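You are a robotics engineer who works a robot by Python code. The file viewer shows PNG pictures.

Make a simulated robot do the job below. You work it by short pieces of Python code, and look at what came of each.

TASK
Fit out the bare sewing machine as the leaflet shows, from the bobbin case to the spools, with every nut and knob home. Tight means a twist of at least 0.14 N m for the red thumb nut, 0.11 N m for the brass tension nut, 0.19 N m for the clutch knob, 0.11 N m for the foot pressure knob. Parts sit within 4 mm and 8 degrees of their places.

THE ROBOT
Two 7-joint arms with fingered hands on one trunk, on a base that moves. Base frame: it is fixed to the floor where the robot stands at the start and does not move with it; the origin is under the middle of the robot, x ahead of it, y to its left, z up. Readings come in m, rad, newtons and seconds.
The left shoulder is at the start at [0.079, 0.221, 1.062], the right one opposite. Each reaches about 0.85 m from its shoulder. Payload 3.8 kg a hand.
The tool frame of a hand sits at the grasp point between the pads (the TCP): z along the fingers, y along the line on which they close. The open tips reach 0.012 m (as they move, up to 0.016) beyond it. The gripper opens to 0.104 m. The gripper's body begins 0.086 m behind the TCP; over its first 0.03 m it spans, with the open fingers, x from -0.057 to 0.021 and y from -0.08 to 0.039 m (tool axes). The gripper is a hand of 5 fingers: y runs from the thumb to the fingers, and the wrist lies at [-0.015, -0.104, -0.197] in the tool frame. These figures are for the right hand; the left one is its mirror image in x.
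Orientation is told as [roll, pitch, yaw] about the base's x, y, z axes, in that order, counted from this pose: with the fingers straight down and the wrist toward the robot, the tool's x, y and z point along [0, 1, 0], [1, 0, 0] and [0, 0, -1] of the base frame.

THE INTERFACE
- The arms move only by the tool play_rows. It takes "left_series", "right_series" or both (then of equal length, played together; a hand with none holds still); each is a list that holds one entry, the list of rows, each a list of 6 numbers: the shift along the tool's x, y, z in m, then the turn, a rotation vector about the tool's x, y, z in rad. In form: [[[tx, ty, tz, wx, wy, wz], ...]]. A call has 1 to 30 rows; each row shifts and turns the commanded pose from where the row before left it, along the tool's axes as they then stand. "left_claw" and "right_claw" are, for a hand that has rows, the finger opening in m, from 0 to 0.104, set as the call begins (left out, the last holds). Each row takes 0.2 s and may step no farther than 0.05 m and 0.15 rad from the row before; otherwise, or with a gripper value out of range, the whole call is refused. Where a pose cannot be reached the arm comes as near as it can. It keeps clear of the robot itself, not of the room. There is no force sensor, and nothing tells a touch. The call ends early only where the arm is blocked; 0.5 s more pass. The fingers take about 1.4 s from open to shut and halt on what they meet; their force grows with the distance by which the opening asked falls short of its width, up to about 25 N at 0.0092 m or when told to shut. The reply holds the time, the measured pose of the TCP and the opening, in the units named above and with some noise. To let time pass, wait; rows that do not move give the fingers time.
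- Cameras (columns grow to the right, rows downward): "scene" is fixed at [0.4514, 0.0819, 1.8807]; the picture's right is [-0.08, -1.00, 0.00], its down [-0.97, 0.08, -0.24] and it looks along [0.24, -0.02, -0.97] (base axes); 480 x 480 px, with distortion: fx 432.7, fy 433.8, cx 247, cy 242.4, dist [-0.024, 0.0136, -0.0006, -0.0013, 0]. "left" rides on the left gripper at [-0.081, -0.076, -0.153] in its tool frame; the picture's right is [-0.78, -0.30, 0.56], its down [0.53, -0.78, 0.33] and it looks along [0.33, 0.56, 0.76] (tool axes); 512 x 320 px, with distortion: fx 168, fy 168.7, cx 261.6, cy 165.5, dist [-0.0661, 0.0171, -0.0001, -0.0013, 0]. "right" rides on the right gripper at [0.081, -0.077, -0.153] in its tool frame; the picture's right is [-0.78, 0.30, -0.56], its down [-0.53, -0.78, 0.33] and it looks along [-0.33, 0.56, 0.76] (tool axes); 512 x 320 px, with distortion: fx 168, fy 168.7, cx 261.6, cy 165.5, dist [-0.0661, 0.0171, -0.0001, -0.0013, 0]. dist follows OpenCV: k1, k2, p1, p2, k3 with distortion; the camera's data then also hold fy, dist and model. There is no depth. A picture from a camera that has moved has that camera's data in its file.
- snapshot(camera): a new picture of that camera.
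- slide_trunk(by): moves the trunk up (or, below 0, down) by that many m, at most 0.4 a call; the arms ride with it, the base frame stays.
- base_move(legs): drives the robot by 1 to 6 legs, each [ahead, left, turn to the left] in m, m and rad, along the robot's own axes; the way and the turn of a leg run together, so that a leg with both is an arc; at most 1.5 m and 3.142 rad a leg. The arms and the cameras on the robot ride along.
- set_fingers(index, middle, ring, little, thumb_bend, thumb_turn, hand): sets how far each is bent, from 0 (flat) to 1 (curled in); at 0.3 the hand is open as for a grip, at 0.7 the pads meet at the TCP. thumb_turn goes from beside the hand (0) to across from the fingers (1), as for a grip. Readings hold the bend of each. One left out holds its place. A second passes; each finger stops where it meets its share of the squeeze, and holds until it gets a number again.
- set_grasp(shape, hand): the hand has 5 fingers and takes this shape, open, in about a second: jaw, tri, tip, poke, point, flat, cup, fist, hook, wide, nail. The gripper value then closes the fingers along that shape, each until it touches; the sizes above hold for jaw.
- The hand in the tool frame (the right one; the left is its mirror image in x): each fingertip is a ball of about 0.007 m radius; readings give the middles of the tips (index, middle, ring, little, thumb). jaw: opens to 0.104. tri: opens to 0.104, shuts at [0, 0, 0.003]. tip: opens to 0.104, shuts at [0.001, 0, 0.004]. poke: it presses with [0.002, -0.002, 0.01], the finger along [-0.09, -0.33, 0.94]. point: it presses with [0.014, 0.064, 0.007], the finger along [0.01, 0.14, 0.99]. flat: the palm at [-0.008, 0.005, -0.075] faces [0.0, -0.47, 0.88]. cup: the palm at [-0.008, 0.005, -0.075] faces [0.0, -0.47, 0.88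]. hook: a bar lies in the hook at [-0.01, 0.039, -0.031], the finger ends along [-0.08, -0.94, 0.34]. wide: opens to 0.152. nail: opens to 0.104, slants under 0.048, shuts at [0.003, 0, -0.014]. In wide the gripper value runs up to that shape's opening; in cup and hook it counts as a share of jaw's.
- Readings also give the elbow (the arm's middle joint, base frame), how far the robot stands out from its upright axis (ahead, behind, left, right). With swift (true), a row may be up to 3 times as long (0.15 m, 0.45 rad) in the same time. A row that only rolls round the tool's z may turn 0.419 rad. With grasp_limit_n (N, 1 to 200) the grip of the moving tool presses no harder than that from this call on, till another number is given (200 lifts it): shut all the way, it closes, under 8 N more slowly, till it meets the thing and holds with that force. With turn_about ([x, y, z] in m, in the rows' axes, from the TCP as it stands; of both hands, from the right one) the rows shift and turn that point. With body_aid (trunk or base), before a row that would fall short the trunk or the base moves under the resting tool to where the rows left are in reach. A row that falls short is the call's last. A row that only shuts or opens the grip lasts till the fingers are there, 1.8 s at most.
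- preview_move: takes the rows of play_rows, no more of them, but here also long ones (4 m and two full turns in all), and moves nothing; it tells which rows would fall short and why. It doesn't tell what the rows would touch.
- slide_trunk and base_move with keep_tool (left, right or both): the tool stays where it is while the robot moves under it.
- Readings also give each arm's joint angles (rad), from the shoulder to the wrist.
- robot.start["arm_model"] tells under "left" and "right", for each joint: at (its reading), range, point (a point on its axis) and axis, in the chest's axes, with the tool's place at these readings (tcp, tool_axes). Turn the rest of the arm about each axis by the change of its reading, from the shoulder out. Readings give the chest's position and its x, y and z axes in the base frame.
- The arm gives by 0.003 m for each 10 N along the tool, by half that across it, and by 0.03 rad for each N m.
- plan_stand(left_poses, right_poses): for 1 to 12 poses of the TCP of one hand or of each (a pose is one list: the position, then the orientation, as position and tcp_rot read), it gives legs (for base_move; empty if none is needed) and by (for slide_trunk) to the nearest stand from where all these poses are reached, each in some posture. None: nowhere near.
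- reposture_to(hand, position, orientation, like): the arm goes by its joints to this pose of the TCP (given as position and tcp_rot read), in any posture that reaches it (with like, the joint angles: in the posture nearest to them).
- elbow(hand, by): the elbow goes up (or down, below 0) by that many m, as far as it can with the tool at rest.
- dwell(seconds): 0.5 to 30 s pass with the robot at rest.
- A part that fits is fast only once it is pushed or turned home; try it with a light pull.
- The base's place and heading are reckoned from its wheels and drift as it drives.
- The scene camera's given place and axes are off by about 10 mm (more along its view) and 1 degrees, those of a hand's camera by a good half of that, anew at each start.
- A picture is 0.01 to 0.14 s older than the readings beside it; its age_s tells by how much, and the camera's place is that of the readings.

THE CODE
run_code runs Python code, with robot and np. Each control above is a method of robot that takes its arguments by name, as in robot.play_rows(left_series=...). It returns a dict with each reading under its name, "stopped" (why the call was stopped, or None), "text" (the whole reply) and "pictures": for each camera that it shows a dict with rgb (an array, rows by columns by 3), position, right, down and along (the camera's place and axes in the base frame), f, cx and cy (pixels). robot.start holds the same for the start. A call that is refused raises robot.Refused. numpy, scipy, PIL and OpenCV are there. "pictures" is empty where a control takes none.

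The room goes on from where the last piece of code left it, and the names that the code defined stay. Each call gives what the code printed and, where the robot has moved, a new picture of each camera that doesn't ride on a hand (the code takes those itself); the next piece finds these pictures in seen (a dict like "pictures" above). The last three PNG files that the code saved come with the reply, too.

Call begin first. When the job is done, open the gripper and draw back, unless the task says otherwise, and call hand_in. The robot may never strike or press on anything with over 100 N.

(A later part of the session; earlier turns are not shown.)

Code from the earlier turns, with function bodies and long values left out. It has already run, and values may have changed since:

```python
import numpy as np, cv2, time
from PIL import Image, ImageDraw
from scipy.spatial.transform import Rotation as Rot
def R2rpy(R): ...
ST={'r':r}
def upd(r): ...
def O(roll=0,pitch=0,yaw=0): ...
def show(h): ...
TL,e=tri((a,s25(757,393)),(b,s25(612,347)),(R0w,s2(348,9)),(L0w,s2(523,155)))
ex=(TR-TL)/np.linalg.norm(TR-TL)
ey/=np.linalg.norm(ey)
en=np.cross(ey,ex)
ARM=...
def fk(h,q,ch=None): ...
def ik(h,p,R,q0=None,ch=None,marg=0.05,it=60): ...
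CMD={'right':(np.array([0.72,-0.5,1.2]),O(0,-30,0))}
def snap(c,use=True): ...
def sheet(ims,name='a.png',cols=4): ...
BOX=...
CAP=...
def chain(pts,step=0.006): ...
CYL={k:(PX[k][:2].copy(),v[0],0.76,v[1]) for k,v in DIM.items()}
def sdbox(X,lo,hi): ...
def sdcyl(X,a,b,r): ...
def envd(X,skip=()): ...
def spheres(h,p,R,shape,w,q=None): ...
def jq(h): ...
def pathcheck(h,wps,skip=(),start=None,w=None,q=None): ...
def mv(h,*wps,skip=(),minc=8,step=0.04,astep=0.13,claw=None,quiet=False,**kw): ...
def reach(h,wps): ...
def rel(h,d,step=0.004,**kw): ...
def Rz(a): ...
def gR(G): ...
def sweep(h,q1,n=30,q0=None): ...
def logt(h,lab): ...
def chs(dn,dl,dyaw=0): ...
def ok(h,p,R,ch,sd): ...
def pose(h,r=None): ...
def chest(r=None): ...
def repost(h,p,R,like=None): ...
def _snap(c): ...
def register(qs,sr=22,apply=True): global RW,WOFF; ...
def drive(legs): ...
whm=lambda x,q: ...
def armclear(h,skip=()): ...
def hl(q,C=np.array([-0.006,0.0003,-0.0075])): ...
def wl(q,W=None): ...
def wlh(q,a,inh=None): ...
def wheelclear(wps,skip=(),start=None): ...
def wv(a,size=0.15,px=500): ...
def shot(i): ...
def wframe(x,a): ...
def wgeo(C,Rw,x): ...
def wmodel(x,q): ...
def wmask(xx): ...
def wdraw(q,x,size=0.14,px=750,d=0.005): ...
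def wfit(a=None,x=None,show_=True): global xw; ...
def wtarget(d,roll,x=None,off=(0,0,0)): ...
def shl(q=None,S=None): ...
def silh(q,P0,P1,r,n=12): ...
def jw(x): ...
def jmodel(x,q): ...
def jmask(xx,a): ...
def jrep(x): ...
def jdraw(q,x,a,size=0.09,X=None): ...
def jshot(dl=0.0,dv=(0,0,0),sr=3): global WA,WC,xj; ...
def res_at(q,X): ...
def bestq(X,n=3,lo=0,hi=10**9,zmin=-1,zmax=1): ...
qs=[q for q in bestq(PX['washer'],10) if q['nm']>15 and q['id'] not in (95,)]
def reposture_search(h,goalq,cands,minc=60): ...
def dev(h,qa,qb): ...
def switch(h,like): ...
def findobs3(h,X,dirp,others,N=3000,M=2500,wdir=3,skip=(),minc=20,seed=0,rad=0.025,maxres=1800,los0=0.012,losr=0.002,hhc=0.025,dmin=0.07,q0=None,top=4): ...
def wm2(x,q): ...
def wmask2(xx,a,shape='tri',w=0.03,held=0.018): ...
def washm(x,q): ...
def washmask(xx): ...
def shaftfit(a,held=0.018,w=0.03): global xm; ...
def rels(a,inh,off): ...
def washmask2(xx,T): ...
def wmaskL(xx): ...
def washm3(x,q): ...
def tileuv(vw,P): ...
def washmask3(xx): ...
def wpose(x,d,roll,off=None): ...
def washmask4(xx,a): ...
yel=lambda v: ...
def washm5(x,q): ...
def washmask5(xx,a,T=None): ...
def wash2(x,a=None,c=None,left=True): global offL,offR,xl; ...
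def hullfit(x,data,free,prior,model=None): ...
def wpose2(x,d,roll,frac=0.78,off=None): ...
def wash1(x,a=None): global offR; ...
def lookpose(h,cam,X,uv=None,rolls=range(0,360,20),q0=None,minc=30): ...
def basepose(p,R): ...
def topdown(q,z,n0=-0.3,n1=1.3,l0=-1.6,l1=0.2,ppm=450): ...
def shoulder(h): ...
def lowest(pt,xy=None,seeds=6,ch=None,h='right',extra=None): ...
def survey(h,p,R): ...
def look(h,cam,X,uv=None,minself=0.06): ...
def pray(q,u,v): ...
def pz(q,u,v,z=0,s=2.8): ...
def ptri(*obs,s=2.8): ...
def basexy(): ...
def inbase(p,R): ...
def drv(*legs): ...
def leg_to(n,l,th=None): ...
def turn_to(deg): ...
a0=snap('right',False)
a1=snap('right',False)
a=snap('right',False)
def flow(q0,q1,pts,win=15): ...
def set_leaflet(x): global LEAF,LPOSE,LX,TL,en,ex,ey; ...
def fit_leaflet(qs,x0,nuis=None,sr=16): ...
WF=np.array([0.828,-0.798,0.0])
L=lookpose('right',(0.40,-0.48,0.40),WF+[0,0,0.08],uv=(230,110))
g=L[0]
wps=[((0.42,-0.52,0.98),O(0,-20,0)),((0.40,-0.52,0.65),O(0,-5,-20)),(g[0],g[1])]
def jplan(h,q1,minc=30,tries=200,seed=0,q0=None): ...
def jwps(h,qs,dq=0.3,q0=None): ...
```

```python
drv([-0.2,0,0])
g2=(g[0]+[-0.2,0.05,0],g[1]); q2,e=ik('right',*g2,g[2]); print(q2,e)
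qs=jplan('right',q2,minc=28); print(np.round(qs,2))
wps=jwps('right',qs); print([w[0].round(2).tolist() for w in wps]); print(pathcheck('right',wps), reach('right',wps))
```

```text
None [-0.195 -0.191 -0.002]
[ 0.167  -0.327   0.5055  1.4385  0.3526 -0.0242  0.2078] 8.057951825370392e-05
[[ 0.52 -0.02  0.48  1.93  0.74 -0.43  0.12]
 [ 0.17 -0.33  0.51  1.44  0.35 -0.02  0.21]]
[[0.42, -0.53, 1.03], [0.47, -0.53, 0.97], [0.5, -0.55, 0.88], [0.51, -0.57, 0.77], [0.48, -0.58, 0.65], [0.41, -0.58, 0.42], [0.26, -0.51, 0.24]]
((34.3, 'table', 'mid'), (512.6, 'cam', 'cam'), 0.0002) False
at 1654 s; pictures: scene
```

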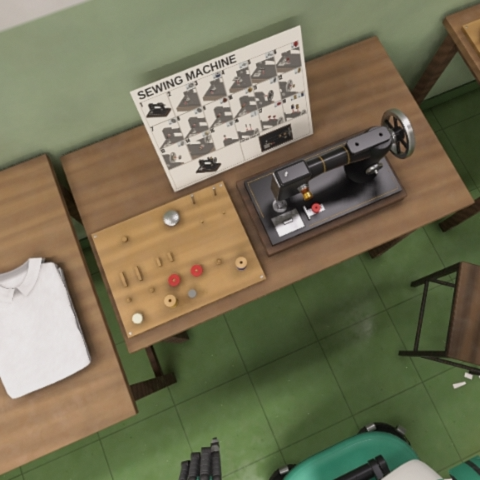

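```python
wps=jwps('right',qs,dq=0.15)
def mvs(h,wps,n=3,**kw):
    for i in range(0,len(wps),n): mv(h,*wps[i:i+n],**kw)
mvs('right',wps,minc=25); show('right')
```

```text
mv right (198.3, 'stool', 'arm') (512.8, 'cam', 'cam')
mv right (89.3, 'table', 'thumb') (539.5, 'cam', 'cam')
mv right (33.8, 'table', 'mid') (558.8, 'cam', 'index')
mv right (34.7, 'stool', 'palm') (578.1, 'arm', 'cam')
mv right (38.0, 'stool', 'palm') (639.6, 'arm', 'cam')
right p [ 0.2586 -0.5135  0.2414] rpy [ 30.6  -8.4 -60.1] w 0.0307 q [ 0.05  0.2  -0.08  1.45 -1.2  -0.47  2.4 ] t 1665.4
at 1665 s; pictures: scene
```

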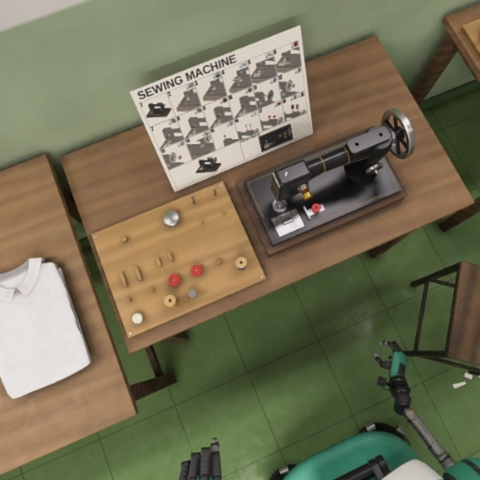

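```python
a0=snap('right',False); big(a0,'b.png')
print(armclear('right'))
drv([0.2,0,0]); a1=snap('right',False); big(a1); print(a0['id'],a1['id'],a0['position'],a1['position'])
```

```text
Traceback (most recent call last):
  File "code350", line 1, in <module>
    a0=snap('right',False); big(a0,'b.png')
                            ^^^
NameError: name 'big' is not defined
at 1665 s; pictures: none, as the robot has not moved
```

```python
def big(q,name='a.png',s=2.8,gam=0.7):
    im=cv2.resize(q['rgb'],None,fx=s,fy=s,interpolation=cv2.INTER_CUBIC); im=(255*(im/255.)**gam).astype(np.uint8)
    if name: Image.fromarray(im).save(name)
    return im
a0=snap('right',False); big(a0,'b.png')
print(armclear('right'))
drv([0.2,0,0]); a1=snap('right',False); big(a1); print(a0['id'],a1['id'],a0['position'],a1['position'])
```

```text
([(154.7, 'stool'), (347.5, 'floor')], array([-0.153, -0.472,  0.604]))
None [ 0.004 -0.194 -0.002]
819 820 [ 0.1993 -0.4302  0.4061] [ 0.3986 -0.4303  0.4067]
at 1668 s; pictures: scene, b.png, a.png
```

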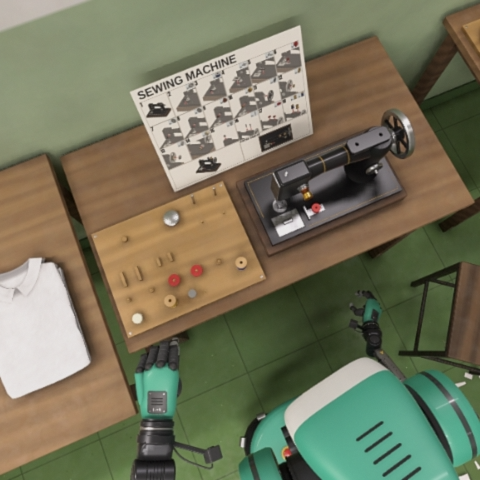

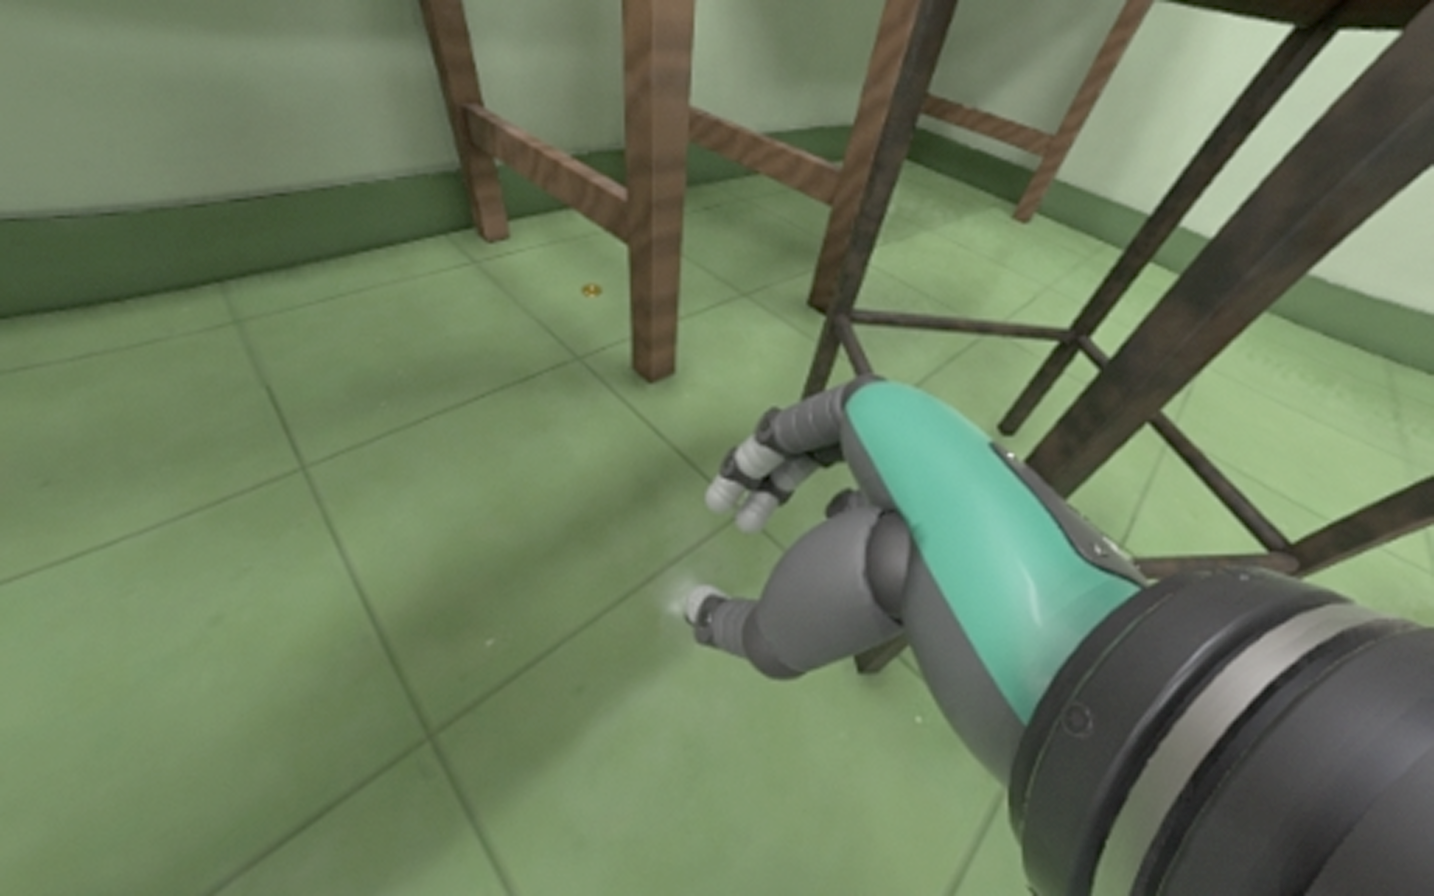

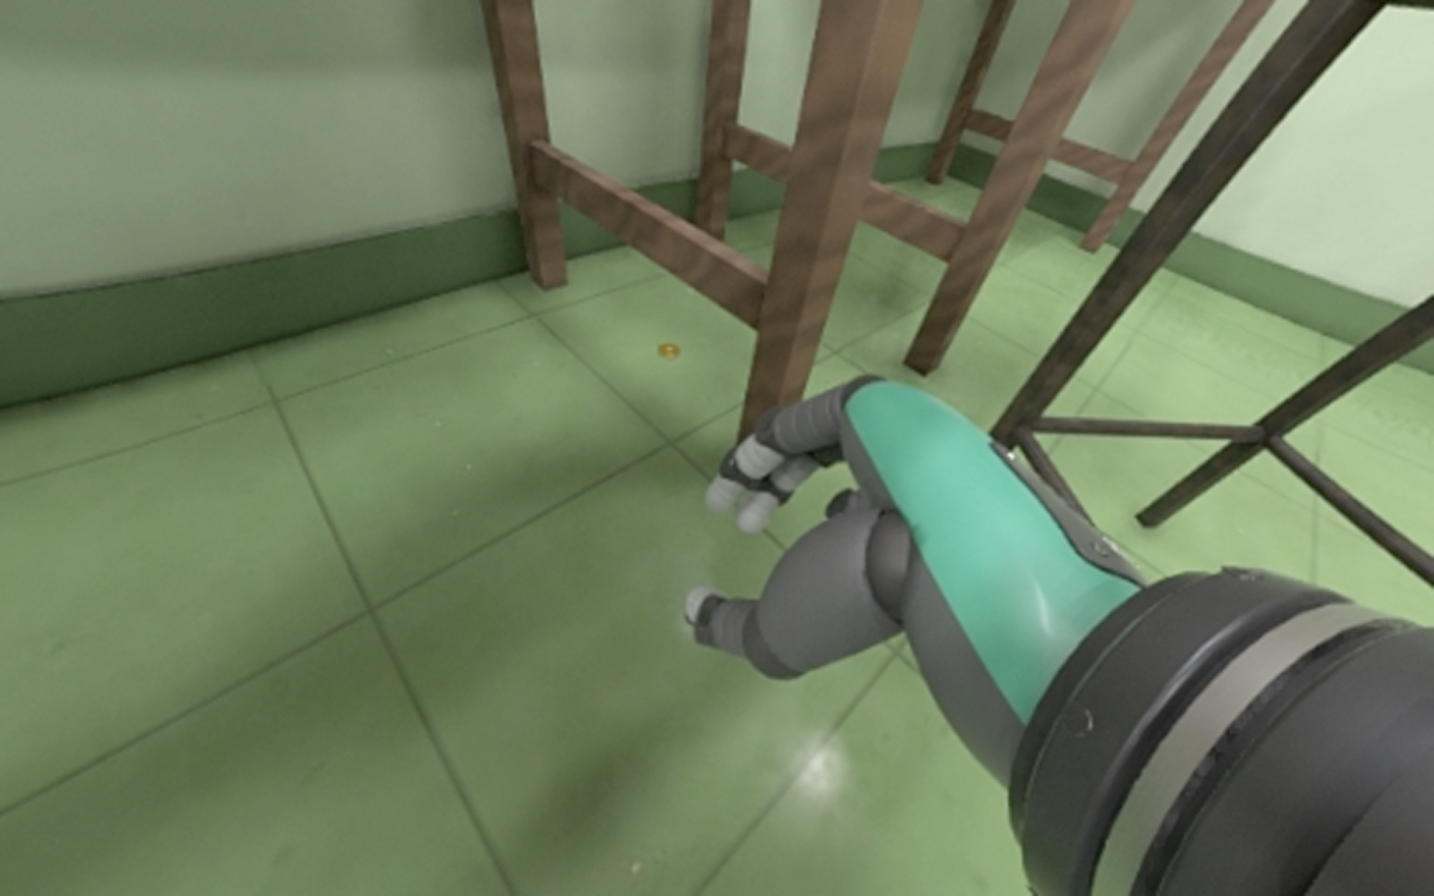

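```python
print('washer',pz(a0,591,290,0.002),pz(a1,669,351,0.002),ptri((a0,591,290),(a1,669,351)))
print('rear leg foot corners',pz(a1,546,290),pz(a1,567,284),pz(a1,531,277), pz(a0,489,242),pz(a0,509,238))
print('front leg foot',pz(a0,634,368),pz(a0,650,382),pz(a0,675,376))
print('R table front leg',pz(a1,905,362),pz(a1,925,376),pz(a1,937,368),'rear',pz(a1,725,240))
def pl(q,u,v,l,s=2.8): o,d=pray(q,(u+0.5)/s-0.5,(v+0.5)/s-0.5); return o+d*(l-o[1])/d[1]
def pn(q,u,v,n,s=2.8): o,d=pray(q,(u+0.5)/s-0.5,(v+0.5)/s-0.5); return o+d*(n-o[0])/d[0]
for l in(-0.735,-0.745):
  print('rail bottom',l,pl(a1,535,180,l),pl(a1,757,330,l),pl(a0,468,140,l),pl(a0,628,246,l),'top',pl(a1,531,143,l),pl(a1,764,283,l))
print('tri',ptri((a1,531,143),(a0,463,106)),ptri((a1,535,180),(a0,468,140)))
print('stool feet',pz(a1,1148,526),pz(a0,1008,432),pz(a0,868,672))
```

```text
washer [ 0.8283 -0.7945  0.002 ] [ 0.8278 -0.7956  0.002 ] [ 0.825  -0.7929  0.0044]
rear leg foot corners [ 1.0671 -0.7387  0.    ] [ 1.0662 -0.7757  0.    ] [ 1.1161 -0.7393  0.    ] [ 1.0687 -0.7377  0.    ] [ 1.0662 -0.774  -0.    ]
front leg foot [ 0.628  -0.7325  0.    ] [ 0.592 -0.732  0.   ] [ 0.5827 -0.767   0.    ]
R table front leg [ 0.6032 -1.0886  0.    ] [ 0.5639 -1.085   0.    ] [ 0.5624 -1.1227  0.    ] rear [ 1.0603 -1.129  -0.    ]
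rail bottom -0.735 [ 1.0391 -0.735   0.1712] [ 0.633  -0.735   0.1668] [ 1.0479 -0.735   0.1658] [ 0.6366 -0.735   0.1637] top [ 1.0349 -0.735   0.2152] [ 0.6353 -0.735   0.2127]
rail bottom -0.745 [ 1.0601 -0.745   0.1635] [ 0.6407 -0.745   0.159 ] [ 1.0758 -0.745   0.158 ] [ 0.651  -0.745   0.1557] top [ 1.0558 -0.745   0.2089] [ 0.643  -0.745   0.2063]
tri [ 1.0426 -0.738   0.2116] [ 1.0327 -0.7307  0.1719]
stool feet [ 0.217  -1.0712  0.    ] [ 0.221  -1.0743  0.    ] [ 0.1735 -0.6457  0.    ]
at 1668 s; pictures: none, as the robot has not moved
```

```python
BOX['legFR']=([0.584,-0.775,0],[0.629,-0.731,0.73]); BOX['legBR']=([1.066,-0.779,0],[1.113,-0.737,0.73]); BOX['railR']=([0.6,-0.768,0.158],[1.1,-0.741,0.21])
BOX['legR2']=([0.56,-1.127,0],[0.606,-1.083,0.73]); BOX['railR2']=([0.6,-1.122,0.155],[1.1,-1.092,0.215])
WF=np.array([0.828,-0.795,0.0])
pts=fk('right',jq('right'))[2]; print(np.linalg.norm(np.diff(pts,axis=0),axis=1).round(3), pts.round(3))
print(chest(), {k:v for k,v in ST['r'].items() if 'stand' in k or 'trunk' in k})
print(ST['r']['text'][:1800])
print(BOX['head'])
```

```text
[0.069 0.088 0.207 0.109 0.223 0.055] [[ 0.156 -0.347  0.869]
 [ 0.156 -0.416  0.869]
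 [ 0.115 -0.433  0.794]
 [ 0.047 -0.471  0.602]
 [ 0.116 -0.471  0.517]
 [ 0.297 -0.459  0.387]
 [ 0.335 -0.481  0.355]]
(array([ 0.1224, -0.1943,  0.8896]), array([[ 0.858 ,  0.004 ,  0.5137],
       [-0.0034,  1.    , -0.002 ],
       [-0.5137, -0.0001,  0.858 ]])) {'trunk travel left (down, up)': [0.0, 0.457], 'stands out': [0.539, 0.371, 0.582, 0.382]}
time_s: 1667.9
left_position: [0.4774, 0.2079, 1.0025]
left_tcp_rot: [0.004, -0.784, -0.122]
left_grip_width: 0.0042
left_shape: tip
left_bend: [0.67, 0.93, 0.95, 0.96, 0.69, 1.0]
left_fingertips: [[-0.001, 0.0088, 0.0041], [0.0094, -0.0039, -0.0468], [0.025, -0.0072, -0.0556], [0.036, -0.0081, -0.0617], [-0.0001, -0.0103, 0.0035]]
left_joint angles: [0.634, 1.319, 0.824, 2.339, 1.564, -1.042, 0.372]
left_elbow: [0.0781, 0.3471, 0.8209]
right_position: [0.5967, -0.3552, 0.2416]
right_tcp_rot: [0.531, -0.146, -0.732]
right_grip_width: 0.0307
right_shape: tri
right_bend: [0.58, 0.59, 0.95, 0.96, 0.58, 1.0]
right_fingertips: [[0.0092, 0.0225, 0.0039], [-0.0091, 0.0217, 0.0041], [-0.0252, -0.0064, -0.0554], [-0.0374, -0.008, -0.0623], [0.0, -0.0229, 0.0035]]
right_joint angles: [0.052, 0.199, -0.082, 1.449, -1.204, -0.471, 2.398]
right_elbow: [0.1944, -0.4438, 0.6031]
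trunk travel left (down, up): [0.0, 0.457]
robot x, y, heading: [0.0663, -0.1925, 0.315]
stands out: [0.539, 0.371, 0.582, 0.382]
chest position: [0.1787, -0.156, 0.8896]
chest axes: [[0.8162, 0.2646, -0.5137], [-0.3084, 0.9512, -0.0001], [0.4886, 0.1585, 0.858]]
([0.739, -0.352, 0.878], [0.785, -0.277, 0.984])
at 1668 s; pictures: none, as the robot has not moved
```

```python
for cam in [(0.5,-0.5,0.45),(0.55,-0.45,0.55),(0.45,-0.55,0.6)]:
    L=lookpose('right',cam,(0.15,-0.2,0.45),uv=(150,120))
    print(cam,len(L),[(p.round(3),np.degrees(R2rpy(R)).round(0),q.round(2)) for p,R,q in L[:2]])
for cam in [(0.2,0.35,0.75),(0.25,0.3,0.7),(0.15,0.4,0.65)]:
    L=lookpose('left',cam,(0.15,-0.2,0.6),uv=(380,120))
    print(cam,len(L),[(p.round(3),np.degrees(R2rpy(R)).round(0),q.round(2)) for p,R,q in L[:2]])
```

```text
(0.5, -0.5, 0.45) 3 [(array([ 0.316, -0.492,  0.406]), array([132.,  59., 112.]), array([ 1.29,  0.69, -1.78,  0.72,  2.27, -1.86, -0.09])), (array([ 0.311, -0.498,  0.448]), array([172.,  62., 147.]), array([ 1.48,  0.79, -2.07,  0.93,  2.42, -1.86,  0.25]))]
(0.55, -0.45, 0.55) 9 [(array([ 0.481, -0.333,  0.418]), array([ 50., -16.,  92.]), array([ 1.34,  0.3 , -1.07,  0.48, -1.16,  1.86,  1.73])), (array([ 0.463, -0.368,  0.403]), array([60.,  0., 86.]), array([ 1.38,  0.37, -1.34,  0.5 , -1.03,  1.79,  1.98]))]
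(0.45, -0.55, 0.6) 12 [(array([ 0.451, -0.396,  0.49 ]), array([ 28., -31.,  90.]), array([ 0.77,  0.7 , -0.36,  1.38, -1.18,  1.77,  1.78])), (array([ 0.378, -0.479,  0.439]), array([61., 16., 65.]), array([ 0.81,  1.  , -0.73,  1.35, -1.16,  1.6 ,  2.49]))]
(0.2, 0.35, 0.75) 7 [(array([0.136, 0.25 , 0.602]), array([-71.,  35., -27.]), array([-0.96,  0.72,  1.09,  1.72,  2.15, -1.84, -0.41])), (array([0.223, 0.245, 0.594]), array([-54.,   0., -33.]), array([-0.6 ,  0.71,  1.03,  1.7 ,  2.2 , -1.85, -0.79]))]
(0.25, 0.3, 0.7) 5 [(array([0.185, 0.196, 0.555]), array([-73.,  29., -36.]), array([-0.64,  0.74,  0.83,  1.77,  2.03, -1.83, -0.36])), (array([0.147, 0.2  , 0.577]), array([-83.,  47., -39.]), array([-0.85,  0.77,  0.91,  1.81,  2.04, -1.84, -0.13]))]
(0.15, 0.4, 0.65) 6 [(array([0.066, 0.268, 0.543]), array([-92.,  45., -33.]), array([-0.92,  0.91,  0.68,  1.28,  2.25, -1.86, -0.53])), (array([0.104, 0.27 , 0.52 ]), array([-80.,  27., -28.]), array([-0.74,  0.87,  0.66,  1.24,  2.25, -1.86, -0.75]))]
at 1668 s; pictures: none, as the robot has not moved
```

```python
SW=0.2115
def stand_pts(st=0.021):
    ys=np.linspace(-SW,SW,21); a=np.array([(-s*0.5,y,s*0.866) for s in np.linspace(0,0.3,16) for y in ys]); b=np.array([(-d,y,0.001) for d in np.linspace(0.02,0.19,9) for y in ys]); return np.vstack([a,b])
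SPTS=stand_pts()
def Ry(a): return Rot.from_rotvec([0,a,0]).as_matrix()
def gripS(depth=0.06,slack=10,yoff=0.0):
    s=0.3-depth; a=np.radians(30-slack); z=np.array([np.sin(a),0,-np.cos(a)]); x=np.array([0,-1.,0]); y=np.cross(z,x)
    return np.array([-s*0.5,yoff,s*0.866])-z*0.0035,np.c_[x,y,z]
GS=gripS()
def toolS(ps,Rs,G=None):
    G=G or GS; return np.array(ps)+Rs@G[0],Rs@G[1]
def chest_at(n,l,hd,loc=(0.1184,0.8896,31.0)):
    Rb=Rz(np.radians(hd)); return np.array([n,l,0])+Rb@[loc[0],0,loc[1]],Rb@Ry(np.radians(loc[2]))
def armsph(h,q,ch):
    p,R,pts,_=fk(h,q,ch); X,a,N=spheres(h,p,R,'jaw',0.003,None)
    F=np.array(chain([(*pts[5],0.04),(*(0.3*pts[5]+0.7*pts[3]),0.04),(*pts[3],0.065),(*pts[2],0.06),(*pts[1],0.075)]))
    return np.vstack([X,F[:,:3]]),np.r_[a,F[:,3]],N+['arm']*len(F),pts
def study(p,R,ch,h='right',n=14,seed=0):
    rg=np.random.default_rng(seed); out=[]
    for k in range(n):
        q0=np.array([0.6,0.5,0,1.0,0,0,0])+rg.normal(0,1,7)*[0.4,0.4,0.9,0.3,1.2,0.5,1.0]
        q,e=ik(h,p,R,q0,ch,marg=0.06)
        if e>1e-3: continue
        X,a,N,pts=armsph(h,q,ch); D=envd(X,('stool',)); D.pop('leaf'); c=min((round(float((d-a).min())*1e3),k_,N[(d-a).argmin()]) for k_,d in D.items())
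        out.append((c,q.round(2),pts[3].round(2)))
    return sorted(out,key=lambda t:-t[0][0])
def standclear(ps,Rs,skip=('floor',)):
    X=np.array(ps)+SPTS@Rs.T; D=envd(X,skip); D.pop('leaf'); return sorted((round(float(d.min())*1e3,1),k) for k,d in D.items())[:3]
for name,ps,yaw in [('start0',(0.68,-0.83,0.001),90),('startpsi',(0.68,-0.87,0.001),106),('end',(0.675,-0.765,0.001),108),('mid legs start',(0.847,-0.83,0.001),90),('mid legs end',(0.847,-0.69,0.001),90)]:
    Rs=Rz(np.radians(yaw)); p,R=toolS(ps,Rs); print(name,p.round(3),standclear(ps,Rs))
    for b in [(0.2,-0.34,0),(0.3,-0.34,0),(0.3,-0.37,-15),(0.35,-0.40,-15),(0.35,-0.40,-30)]:
        o=study(p,R,chest_at(*b),n=8); print('   ',b,len(o),o[0] if o else None)
```

```text
start0 [ 0.68  -0.951  0.212] [(51.5, 'stool'), (55.0, 'legFR'), (63.0, 'legR2')]
    (0.2, -0.34, 0) 0 None
    (0.3, -0.34, 0) 7 ((17, 'legFR', 'arm'), array([ 0.58,  0.84, -0.45,  0.69,  0.89, -0.68,  1.29]), array([ 0.49, -0.77,  0.67]))
    (0.3, -0.37, -15) 7 ((56, 'legFR', 'arm'), array([ 0.89,  0.69, -0.77,  0.79,  0.65, -0.82,  1.48]), array([ 0.44, -0.81,  0.65]))
    (0.35, -0.4, -15) 8 ((69, 'legR2', 'little'), array([ 0.66,  0.82, -0.71,  1.11,  0.57, -0.85,  1.67]), array([ 0.43, -0.86,  0.66]))
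    (0.35, -0.4, -30) 7 ((69, 'legR2', 'little'), array([ 0.99,  0.53, -0.95,  0.91,  0.49, -0.92,  1.57]), array([ 0.42, -0.84,  0.64]))
startpsi [ 0.713 -0.987  0.212] [(-2.0, 'legR2'), (59.6, 'railR2'), (64.6, 'stool')]
    (0.2, -0.34, 0) 0 None
    (0.3, -0.34, 0) 0 None
    (0.3, -0.37, -15) 0 None
    (0.35, -0.4, -15) 8 ((45, 'railR2', 'little'), array([ 0.75,  0.67, -0.5 ,  0.85,  0.57, -0.77,  1.09]), array([ 0.47, -0.84,  0.64]))
    (0.35, -0.4, -30) 7 ((45, 'railR2', 'little'), array([ 1.1 ,  0.34, -0.72,  0.51,  0.46, -0.75,  0.99]), array([ 0.48, -0.82,  0.64]))
end [ 0.712 -0.88   0.212] [(6.5, 'legFR'), (17.3, 'railR'), (60.3, 'stool')]
    (0.2, -0.34, 0) 0 None
    (0.3, -0.34, 0) 8 ((3, 'legFR', 'arm'), array([ 0.62,  0.95, -0.79,  0.97,  0.84, -0.62,  1.42]), array([ 0.49, -0.79,  0.69]))
    (0.3, -0.37, -15) 8 ((19, 'legFR', 'arm'), array([ 0.88,  0.67, -0.85,  0.96,  0.55, -0.83,  1.4 ]), array([ 0.44, -0.81,  0.65]))
    (0.35, -0.4, -15) 8 ((39, 'legFR', 'arm'), array([ 0.7 ,  0.78, -0.84,  1.23,  0.46, -0.86,  1.58]), array([ 0.44, -0.85,  0.65]))
    (0.35, -0.4, -30) 7 ((28, 'legFR', 'arm'), array([ 0.95,  0.47, -0.98,  1.01,  0.38, -0.93,  1.41]), array([ 0.42, -0.82,  0.63]))
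mid legs start [ 0.847 -0.951  0.212] [(51.5, 'legBR'), (55.4, 'legFR'), (69.6, 'legR2')]
    (0.2, -0.34, 0) 0 None
    (0.3, -0.34, 0) 0 None
    (0.3, -0.37, -15) 0 None
    (0.35, -0.4, -15) 0 None
    (0.35, -0.4, -30) 0 None
mid legs end [ 0.847 -0.811  0.212] [(6.5, 'legFR'), (7.5, 'legBR'), (12.1, 'railR')]
    (0.2, -0.34, 0) 0 None
    (0.3, -0.34, 0) 7 ((-43, 'table', 'arm'), array([ 1.01,  0.38, -0.01,  0.44,  0.06, -0.88,  1.38]), array([ 0.6 , -0.67,  0.64]))
    (0.3, -0.37, -15) 0 None
    (0.35, -0.4, -15) 7 ((-27, 'legFR', 'arm'), array([ 0.91,  0.01,  0.08,  0.74, -0.35, -1.03,  1.4 ]), array([ 0.57, -0.69,  0.61]))
    (0.35, -0.4, -30) 0 None
at 1668 s; pictures: none, as the robot has not moved
```

```python
drv([-0.15,0.08,0])
for cam in [(0.15,0.45,0.72),(0.2,0.42,0.7),(0.2,0.45,0.8)]:
    L=lookpose('left',cam,(0.05,-0.11,0.62),uv=(370,120),minc=50)
    print(cam,len(L),[(p.round(3),np.degrees(R2rpy(R)).round(0),q.round(2)) for p,R,q in L[:3]])
```

```text
None [-0.148 -0.114 -0.008]
(0.15, 0.45, 0.72) 6 [(array([0.075, 0.339, 0.586]), array([-78.,  31., -37.]), array([-0.82,  1.08,  0.87,  1.49,  2.32, -1.83, -0.42])), (array([0.116, 0.334, 0.574]), array([-69.,  14., -37.]), array([-0.54,  1.06,  0.74,  1.45,  2.31, -1.82, -0.63])), (array([0.158, 0.326, 0.577]), array([-59.,  -3., -40.]), array([-0.29,  1.01,  0.67,  1.43,  2.3 , -1.85, -0.82]))]
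(0.2, 0.42, 0.7) 7 [(array([0.09 , 0.317, 0.584]), array([-88.,  42., -47.]), array([-0.81,  1.21,  0.78,  1.51,  2.32, -1.82, -0.23])), (array([0.127, 0.31 , 0.564]), array([-77.,  25., -43.]), array([-0.42,  1.15,  0.55,  1.46,  2.27, -1.82, -0.45])), (array([0.168, 0.3  , 0.557]), array([-67.,   7., -44.]), array([-0.12,  1.05,  0.44,  1.42,  2.22, -1.85, -0.64]))]
(0.2, 0.45, 0.8) 6 [(array([0.19 , 0.348, 0.641]), array([-56.,   5., -43.]), array([-0.47,  1.21,  0.88,  1.45,  2.35, -1.85, -0.69])), (array([0.228, 0.334, 0.653]), array([-46., -11., -50.]), array([-0.19,  1.19,  0.73,  1.45,  2.38, -1.85, -0.89])), (array([0.259, 0.318, 0.678]), array([-33., -26., -60.]), array([-0.  ,  1.17,  0.65,  1.46,  2.45, -1.85, -1.09]))]
at 1670 s; pictures: scene
```

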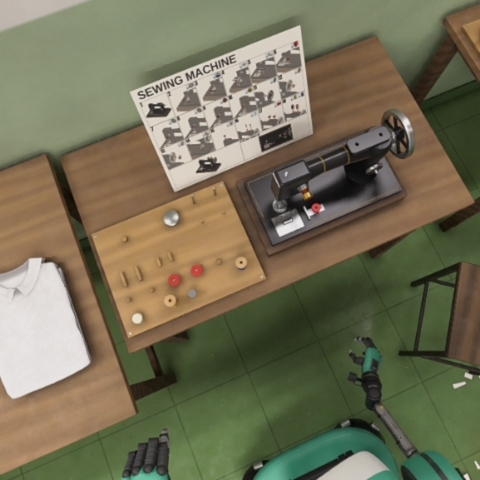

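```python
g=L[0]; qs=jplan('left',g[2],minc=50); print(np.round(qs,2))
wps=jwps('left',qs,dq=0.15); print([w[0].round(2).tolist() for w in wps])
mvs('left',wps,minc=40,quiet=True); show('left')
b0=snap('left',False); big(b0,'b.png'); print(b0['id'],b0['position'])
```

```text
[[ 0.07  1.33  0.89  2.35  2.4  -1.51 -0.4 ]
 [-0.47  1.21  0.88  1.45  2.35 -1.85 -0.69]]
[[0.36, 0.13, 0.95], [0.34, 0.12, 0.9], [0.32, 0.11, 0.86], [0.28, 0.1, 0.83], [0.25, 0.1, 0.81], [0.21, 0.1, 0.8], [0.23, 0.13, 0.78], [0.25, 0.18, 0.76], [0.25, 0.22, 0.73], [0.24, 0.26, 0.7], [0.22, 0.31, 0.67], [0.19, 0.35, 0.64]]
left p [0.1906 0.347  0.6414] rpy [-56.    5.3 -43.1] w 0.0042 q [-0.3   1.14  0.83  1.46  2.27 -1.92 -0.63] t 1676.9
821 [0.2009 0.4505 0.8033]
at 1677 s; pictures: scene, b.png
```

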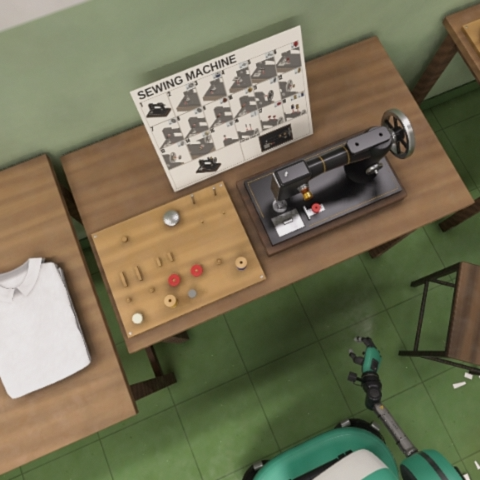

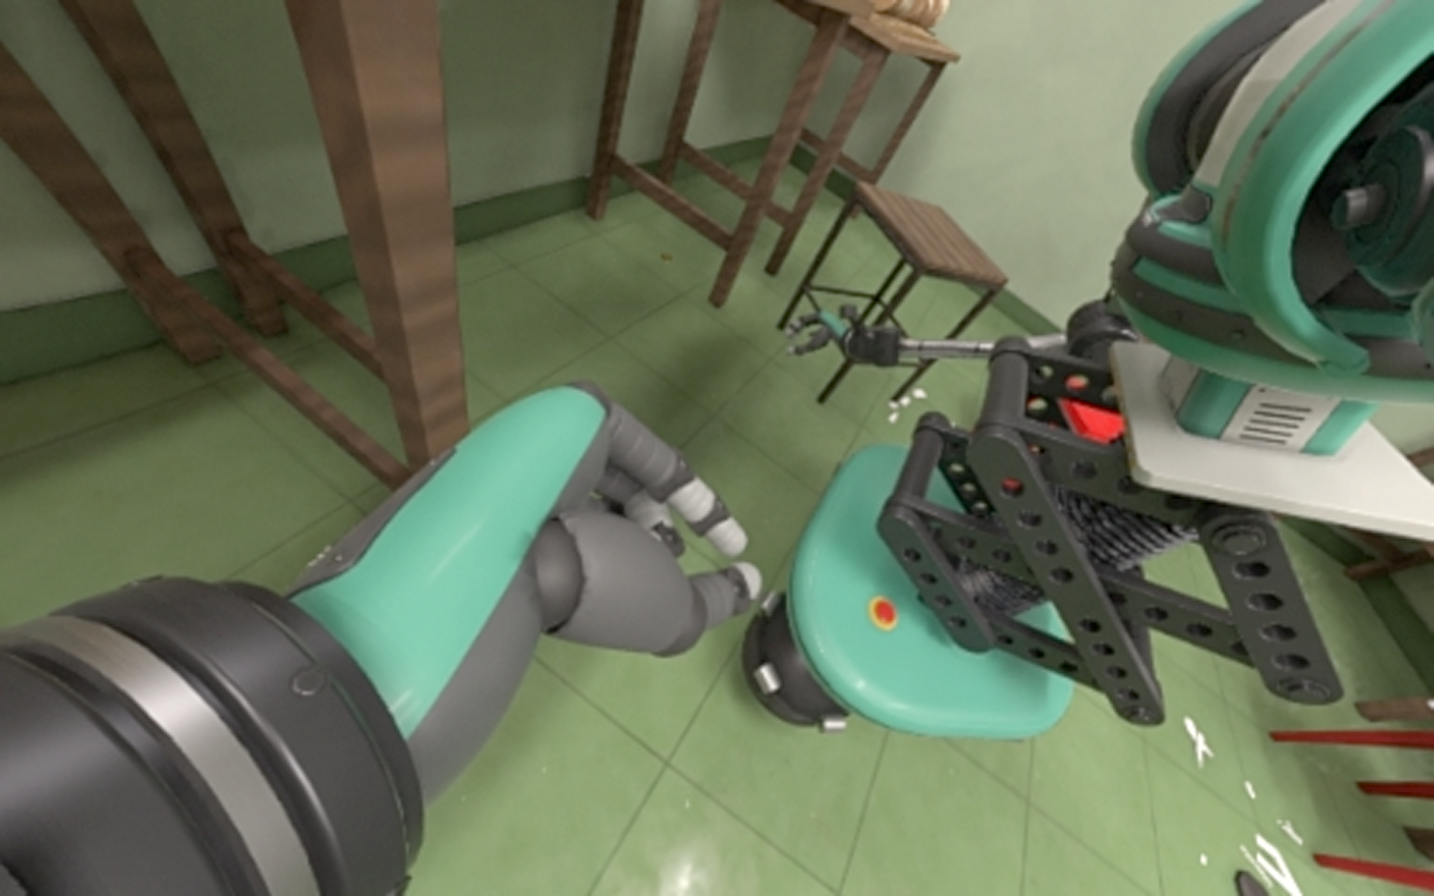

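```python
rel('left',(-0.2,0.03,0.0),step=0.03); b1=snap('left',False); big(b1,'a.png'); print(b1['position'])
bx=basexy(); 
for u,v in [(1112,270),(1125,240),(1145,205),(1133,150),(1160,80),(1125,310),(1150,350)]: print('chest',(pl(b0,u,v,bx[1])-[bx[0],bx[1],0]).round(3))
for u,v in [(1000,350),(920,420)]: print('link',(pl(b0,u,v,bx[1]-0.08)-[bx[0],bx[1],0]).round(3))
```

```text
[-0.0004  0.4798  0.8028]
chest [0.189 0.    0.719]
chest [0.202 0.    0.743]
chest [0.212 0.    0.771]
chest [0.253 0.    0.795]
chest [0.275 0.    0.836]
chest [0.151 0.    0.699]
chest [0.103 0.    0.684]
link [ 0.189 -0.08   0.568]
link [ 0.197 -0.08   0.416]
at 1679 s; pictures: scene, a.png
```

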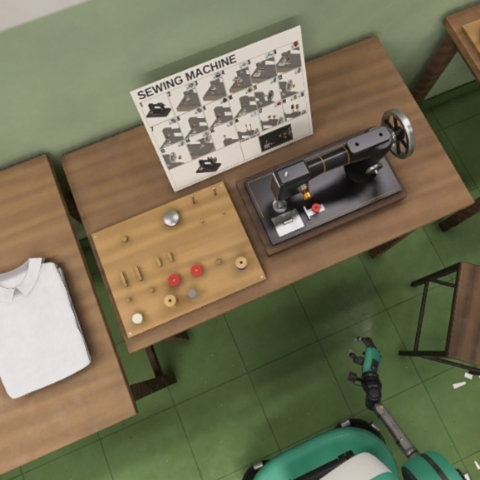

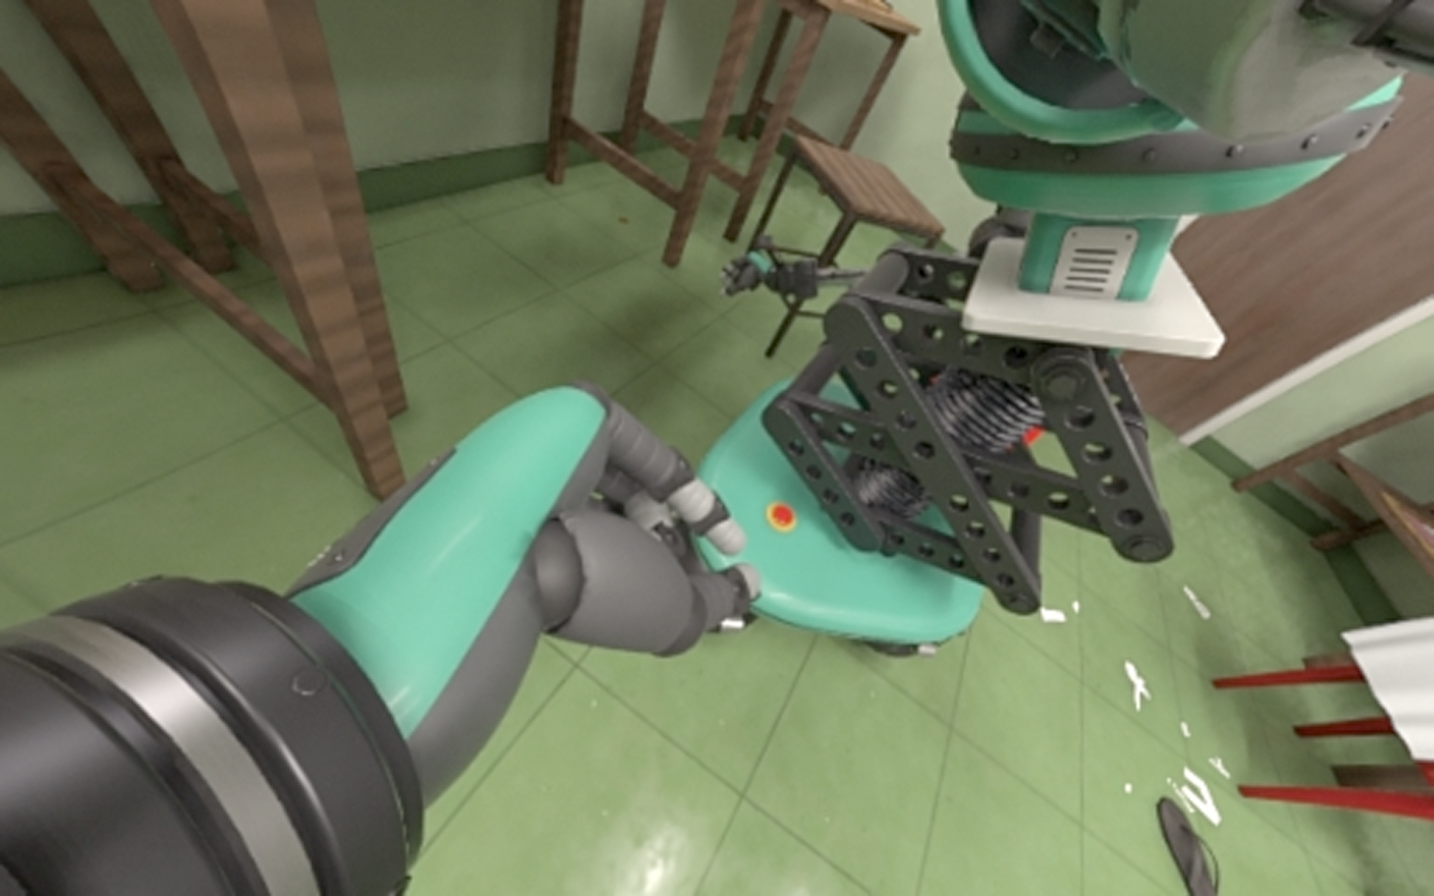

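```python
print('button',ptri((b0,882,612),(b1,781,516))-[bx[0],bx[1],0])
print('seat',ptri((b0,858,183),(b1,797,138)),ptri((b0,920,272),(b1,853,208)),ptri((b0,1006,281),(b1,943,229)))
print('feet',pz(b0,783,328),pz(b0,821,402),pz(b1,769,356),pz(b0,896,400))
print('apron',ptri((b0,845,15),(b1,827,8)),'Rtable corner',ptri((b0,957,58),(b1,918,31)))
print('left leg',pz(b1,383,500),pz(b1,405,480),pz(b1,408,408),pz(b1,390,417))
sheet([topdown(b0,0.17,bx[0]-0.5,bx[0]+0.4,bx[1]-0.4,bx[1]+0.4,800),topdown(b0,0.06,bx[0]-0.5,bx[0]+0.4,bx[1]-0.4,bx[1]+0.4,800)],'a.png',2); print(bx)
```

```text
button [0.0806 0.1322 0.2541]
seat [ 0.428  -0.8772  0.4515] [ 0.1735 -0.6353  0.4512] [-0.0159 -0.8917  0.4596]
feet [ 0.4063 -0.8533  0.    ] [ 0.1752 -0.6551  0.    ] [ 0.1735 -0.6569  0.    ] [-0.0161 -0.8989  0.    ]
apron [ 2.139  -5.4915  0.3835] Rtable corner [ 0.5489 -2.2065  0.702 ]
left leg [0.4692 0.2858 0.    ] [0.4771 0.2389 0.    ] [0.5986 0.135  0.    ] [0.6007 0.1699 0.    ]
(np.float64(-0.14754267523699988), np.float64(-0.11434731935692964), np.float64(-0.008495986424964812))
at 1679 s; pictures: a.png
```

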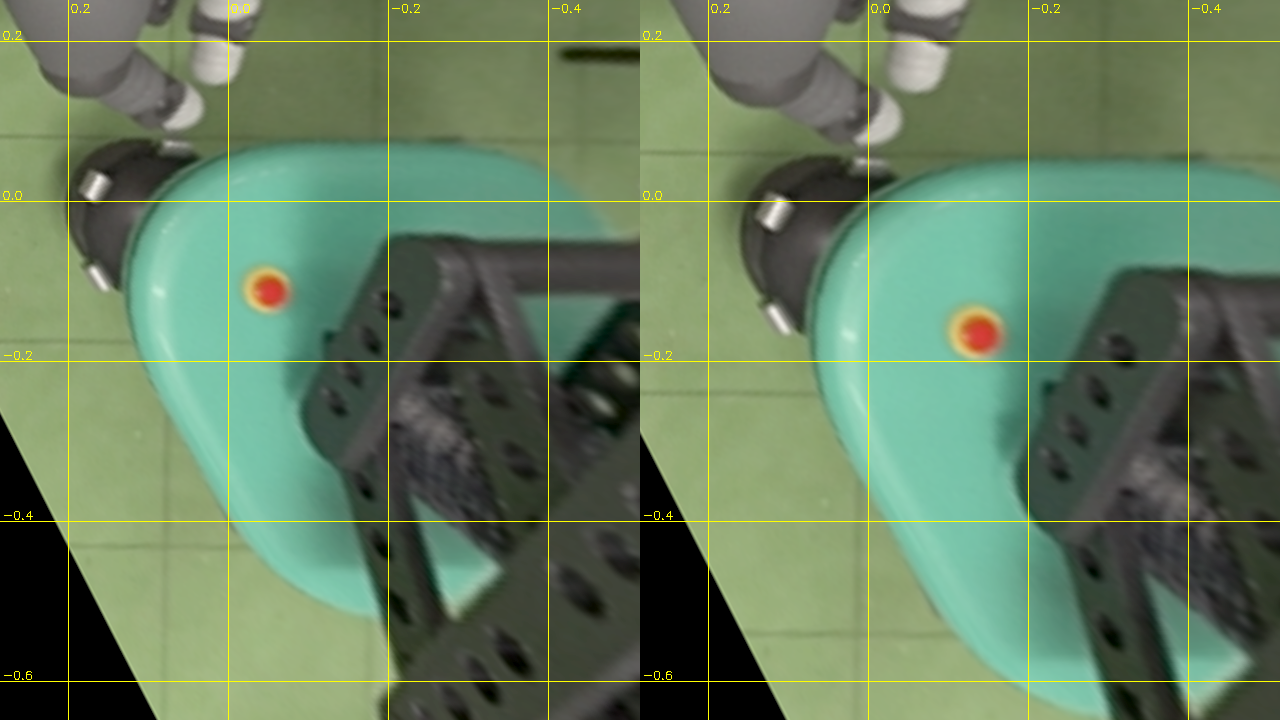

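```python
CAP.pop('stool'); BOX['apron']=([0.584,-0.775,0.60],[1.113,0.18,0.73]); BOX['apronR']=([0.56,-2.2,0.58],[1.11,-1.083,0.72]); BOX['tableR']=([0.52,-2.2,0.66],[1.15,-1.055,0.95])
BOX['sideleg']=([0.465,0.236,0],[0.525,0.29,0.73]); BOX['legFL']=([0.595,0.13,0],[0.645,0.18,0.73])
RBOX={'stool':(np.array([0.206,-0.884,0.0]),Rz(np.radians(-40.5)),[-0.18,-0.165,0],[0.18,0.165,0.465])}
LEAF_ON=True
def envd(X,skip=()):
    D={k:sdbox(X,*v) for k,v in BOX.items() if k not in skip}
    D.update({k:sdcyl(X,*v) for k,v in CAP.items() if k not in skip})
    D.update({k:sdcyl(X,[*c,z0],[*c,z1],r) for k,(c,r,z0,z1) in CYL.items() if k not in skip})
    D.update({k:sdbox((X-c)@Rb,lo,hi) for k,(c,Rb,lo,hi) in RBOX.items() if k not in skip})
    D['leaf']=sdbox(np.stack([(X-TL)@ex,(X-TL)@ey,(X-TL)@en],-1),[0,0,-0.1],[0.425,0.3,0.003])+(0 if (LEAF_ON and 'leaf' not in skip) else 9)
    return D
c,Rb,lo,hi=RBOX['stool']; print([(c+Rb@[a,b,0]).round(3) for a in(-.18,.18) for b in(-.165,.165)])
def tobase(p): x,y,t=basexy(); return Rz(-t)@(np.array(p)-[x,y,0])
for q in ([0.2,0.3,0,0.6,0,0,0],[0.0,0.35,0,0.9,0,0,0],[-0.2,0.4,0.3,1.1,1.0,-0.5,0],[-0.1,0.45,0.4,1.1,1.5,-0.6,-0.3]):
    p,R,pts,_=fk('left',np.array(q,float)); print(q,tobase(p).round(2),np.degrees(R2rpy(R)).round(0),tobase(pts[3]).round(2),tobase(pts[5]).round(2))
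show('left')
```

```text
[array([-0.038, -0.893,  0.   ]), array([ 0.176, -0.642,  0.   ]), array([ 0.236, -1.126,  0.   ]), array([ 0.45 , -0.875,  0.   ])]
[0.2, 0.3, 0, 0.6, 0, 0, 0] [0.18 0.44 0.07] [17. 22.  0.] [0.09 0.31 0.6 ] [0.15 0.39 0.28]
[0.0, 0.35, 0, 0.9, 0, 0, 0] [0.18 0.44 0.1 ] [18. 17. -6.] [0.04 0.32 0.62] [0.13 0.4  0.31]
[-0.2, 0.4, 0.3, 1.1, 1.0, -0.5, 0] [0.12 0.47 0.16] [-3. 29. 47.] [-0.01  0.34  0.65] [0.11 0.49 0.38]
[-0.1, 0.45, 0.4, 1.1, 1.5, -0.6, -0.3] [0.25 0.49 0.2 ] [-24.  22.  43.] [0.02 0.36 0.65] [0.16 0.53 0.41]
left p [-0.0115  0.3762  0.6403] rpy [-56.    5.2 -43.2] w 0.0042 q [-0.97  0.8   1.21  1.58  2.26 -2.02 -1.04] t 1678.7
at 1679 s; pictures: none, as the robot has not moved
```

```python
QPARK=np.array([-0.45,0.4,0.2,1.2,0.8,-0.4,0.0]); p,R,pts,_=fk('left',QPARK); print(tobase(p),tobase(pts[3]),tobase(pts[5]))
qs=jplan('left',QPARK,minc=50); wps=jwps('left',qs,dq=0.15); mvs('left',wps,minc=40,quiet=True); show('left')
def chloc():
    c,Rc=chest(); x,y,t=basexy(); v=Rz(-t)@Rc[:,2]; b=tobase(c); return (round(b[0],4),round(b[2],4),round(np.degrees(np.arctan2(v[0],v[2])),2))
def trunk(by,**kw):
    r=upd(robot.slide_trunk(by=float(by),**kw))
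    for h in CMD: CMD[h]=pose(h)
    print('trunk',chloc(),r['trunk travel left (down, up)'],'stands',r['stands out']); return r
CHT=[chloc()]
for by in (0.05,0.05,0.05,0.1,0.1,0.1):
    trunk(by); CHT.append(chloc()); print(pose('right')[0],pose('left')[0],tobase(shoulder('right')))
```

```text
[-0.0201  0.4472  0.1744] [-0.0542  0.3419  0.6986] [0.0122 0.4531 0.3958]
left p [-0.1626  0.3295  0.1751] rpy [ 8.3 35.6 36.2] w 0.0042 q [-0.45  0.34  0.27  1.22  0.81 -0.44 -0.09] t 1684.6
trunk (np.float64(0.0914), np.float64(0.9522), np.float64(24.68)) [-0.05, 0.407] stands [0.487, 0.381, 0.528, 0.382]
[ 0.3083 -0.4336  0.2911] [-0.1622  0.3329  0.2245] [ 0.1279 -0.2186  0.9359]
trunk (np.float64(0.0667), np.float64(1.0125), np.float64(19.04)) [-0.1, 0.357] stands [0.486, 0.381, 0.528, 0.382]
[ 0.3082 -0.4327  0.3412] [-0.1623  0.3329  0.2748] [ 0.1046 -0.2192  0.9998]
trunk (np.float64(0.0434), np.float64(1.0718), np.float64(14.08)) [-0.15, 0.307] stands [0.486, 0.381, 0.528, 0.382]
[ 0.3064 -0.4342  0.3898] [-0.1617  0.3328  0.3248] [ 0.0822 -0.2187  1.0624]
trunk (np.float64(0.0051), np.float64(1.1779), np.float64(6.54)) [-0.25, 0.207] stands [0.487, 0.381, 0.528, 0.382]
[ 0.3082 -0.4329  0.4899] [-0.1627  0.3326  0.4241] [ 0.0448 -0.22    1.1736]
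trunk (np.float64(-0.0196), np.float64(1.2793), np.float64(1.83)) [-0.35, 0.107] stands [0.486, 0.381, 0.528, 0.382]
[ 0.3085 -0.4344  0.5905] [-0.1624  0.3322  0.5244] [ 0.0204 -0.22    1.2782]
trunk (np.float64(-0.0277), np.float64(1.3795), np.float64(0.04)) [-0.45, 0.007] stands [0.486, 0.381, 0.528, 0.382]
[ 0.3064 -0.4334  0.6906] [-0.1632  0.3312  0.6239] [ 0.0123 -0.2198  1.3797]
at 1694 s; pictures: scene
```

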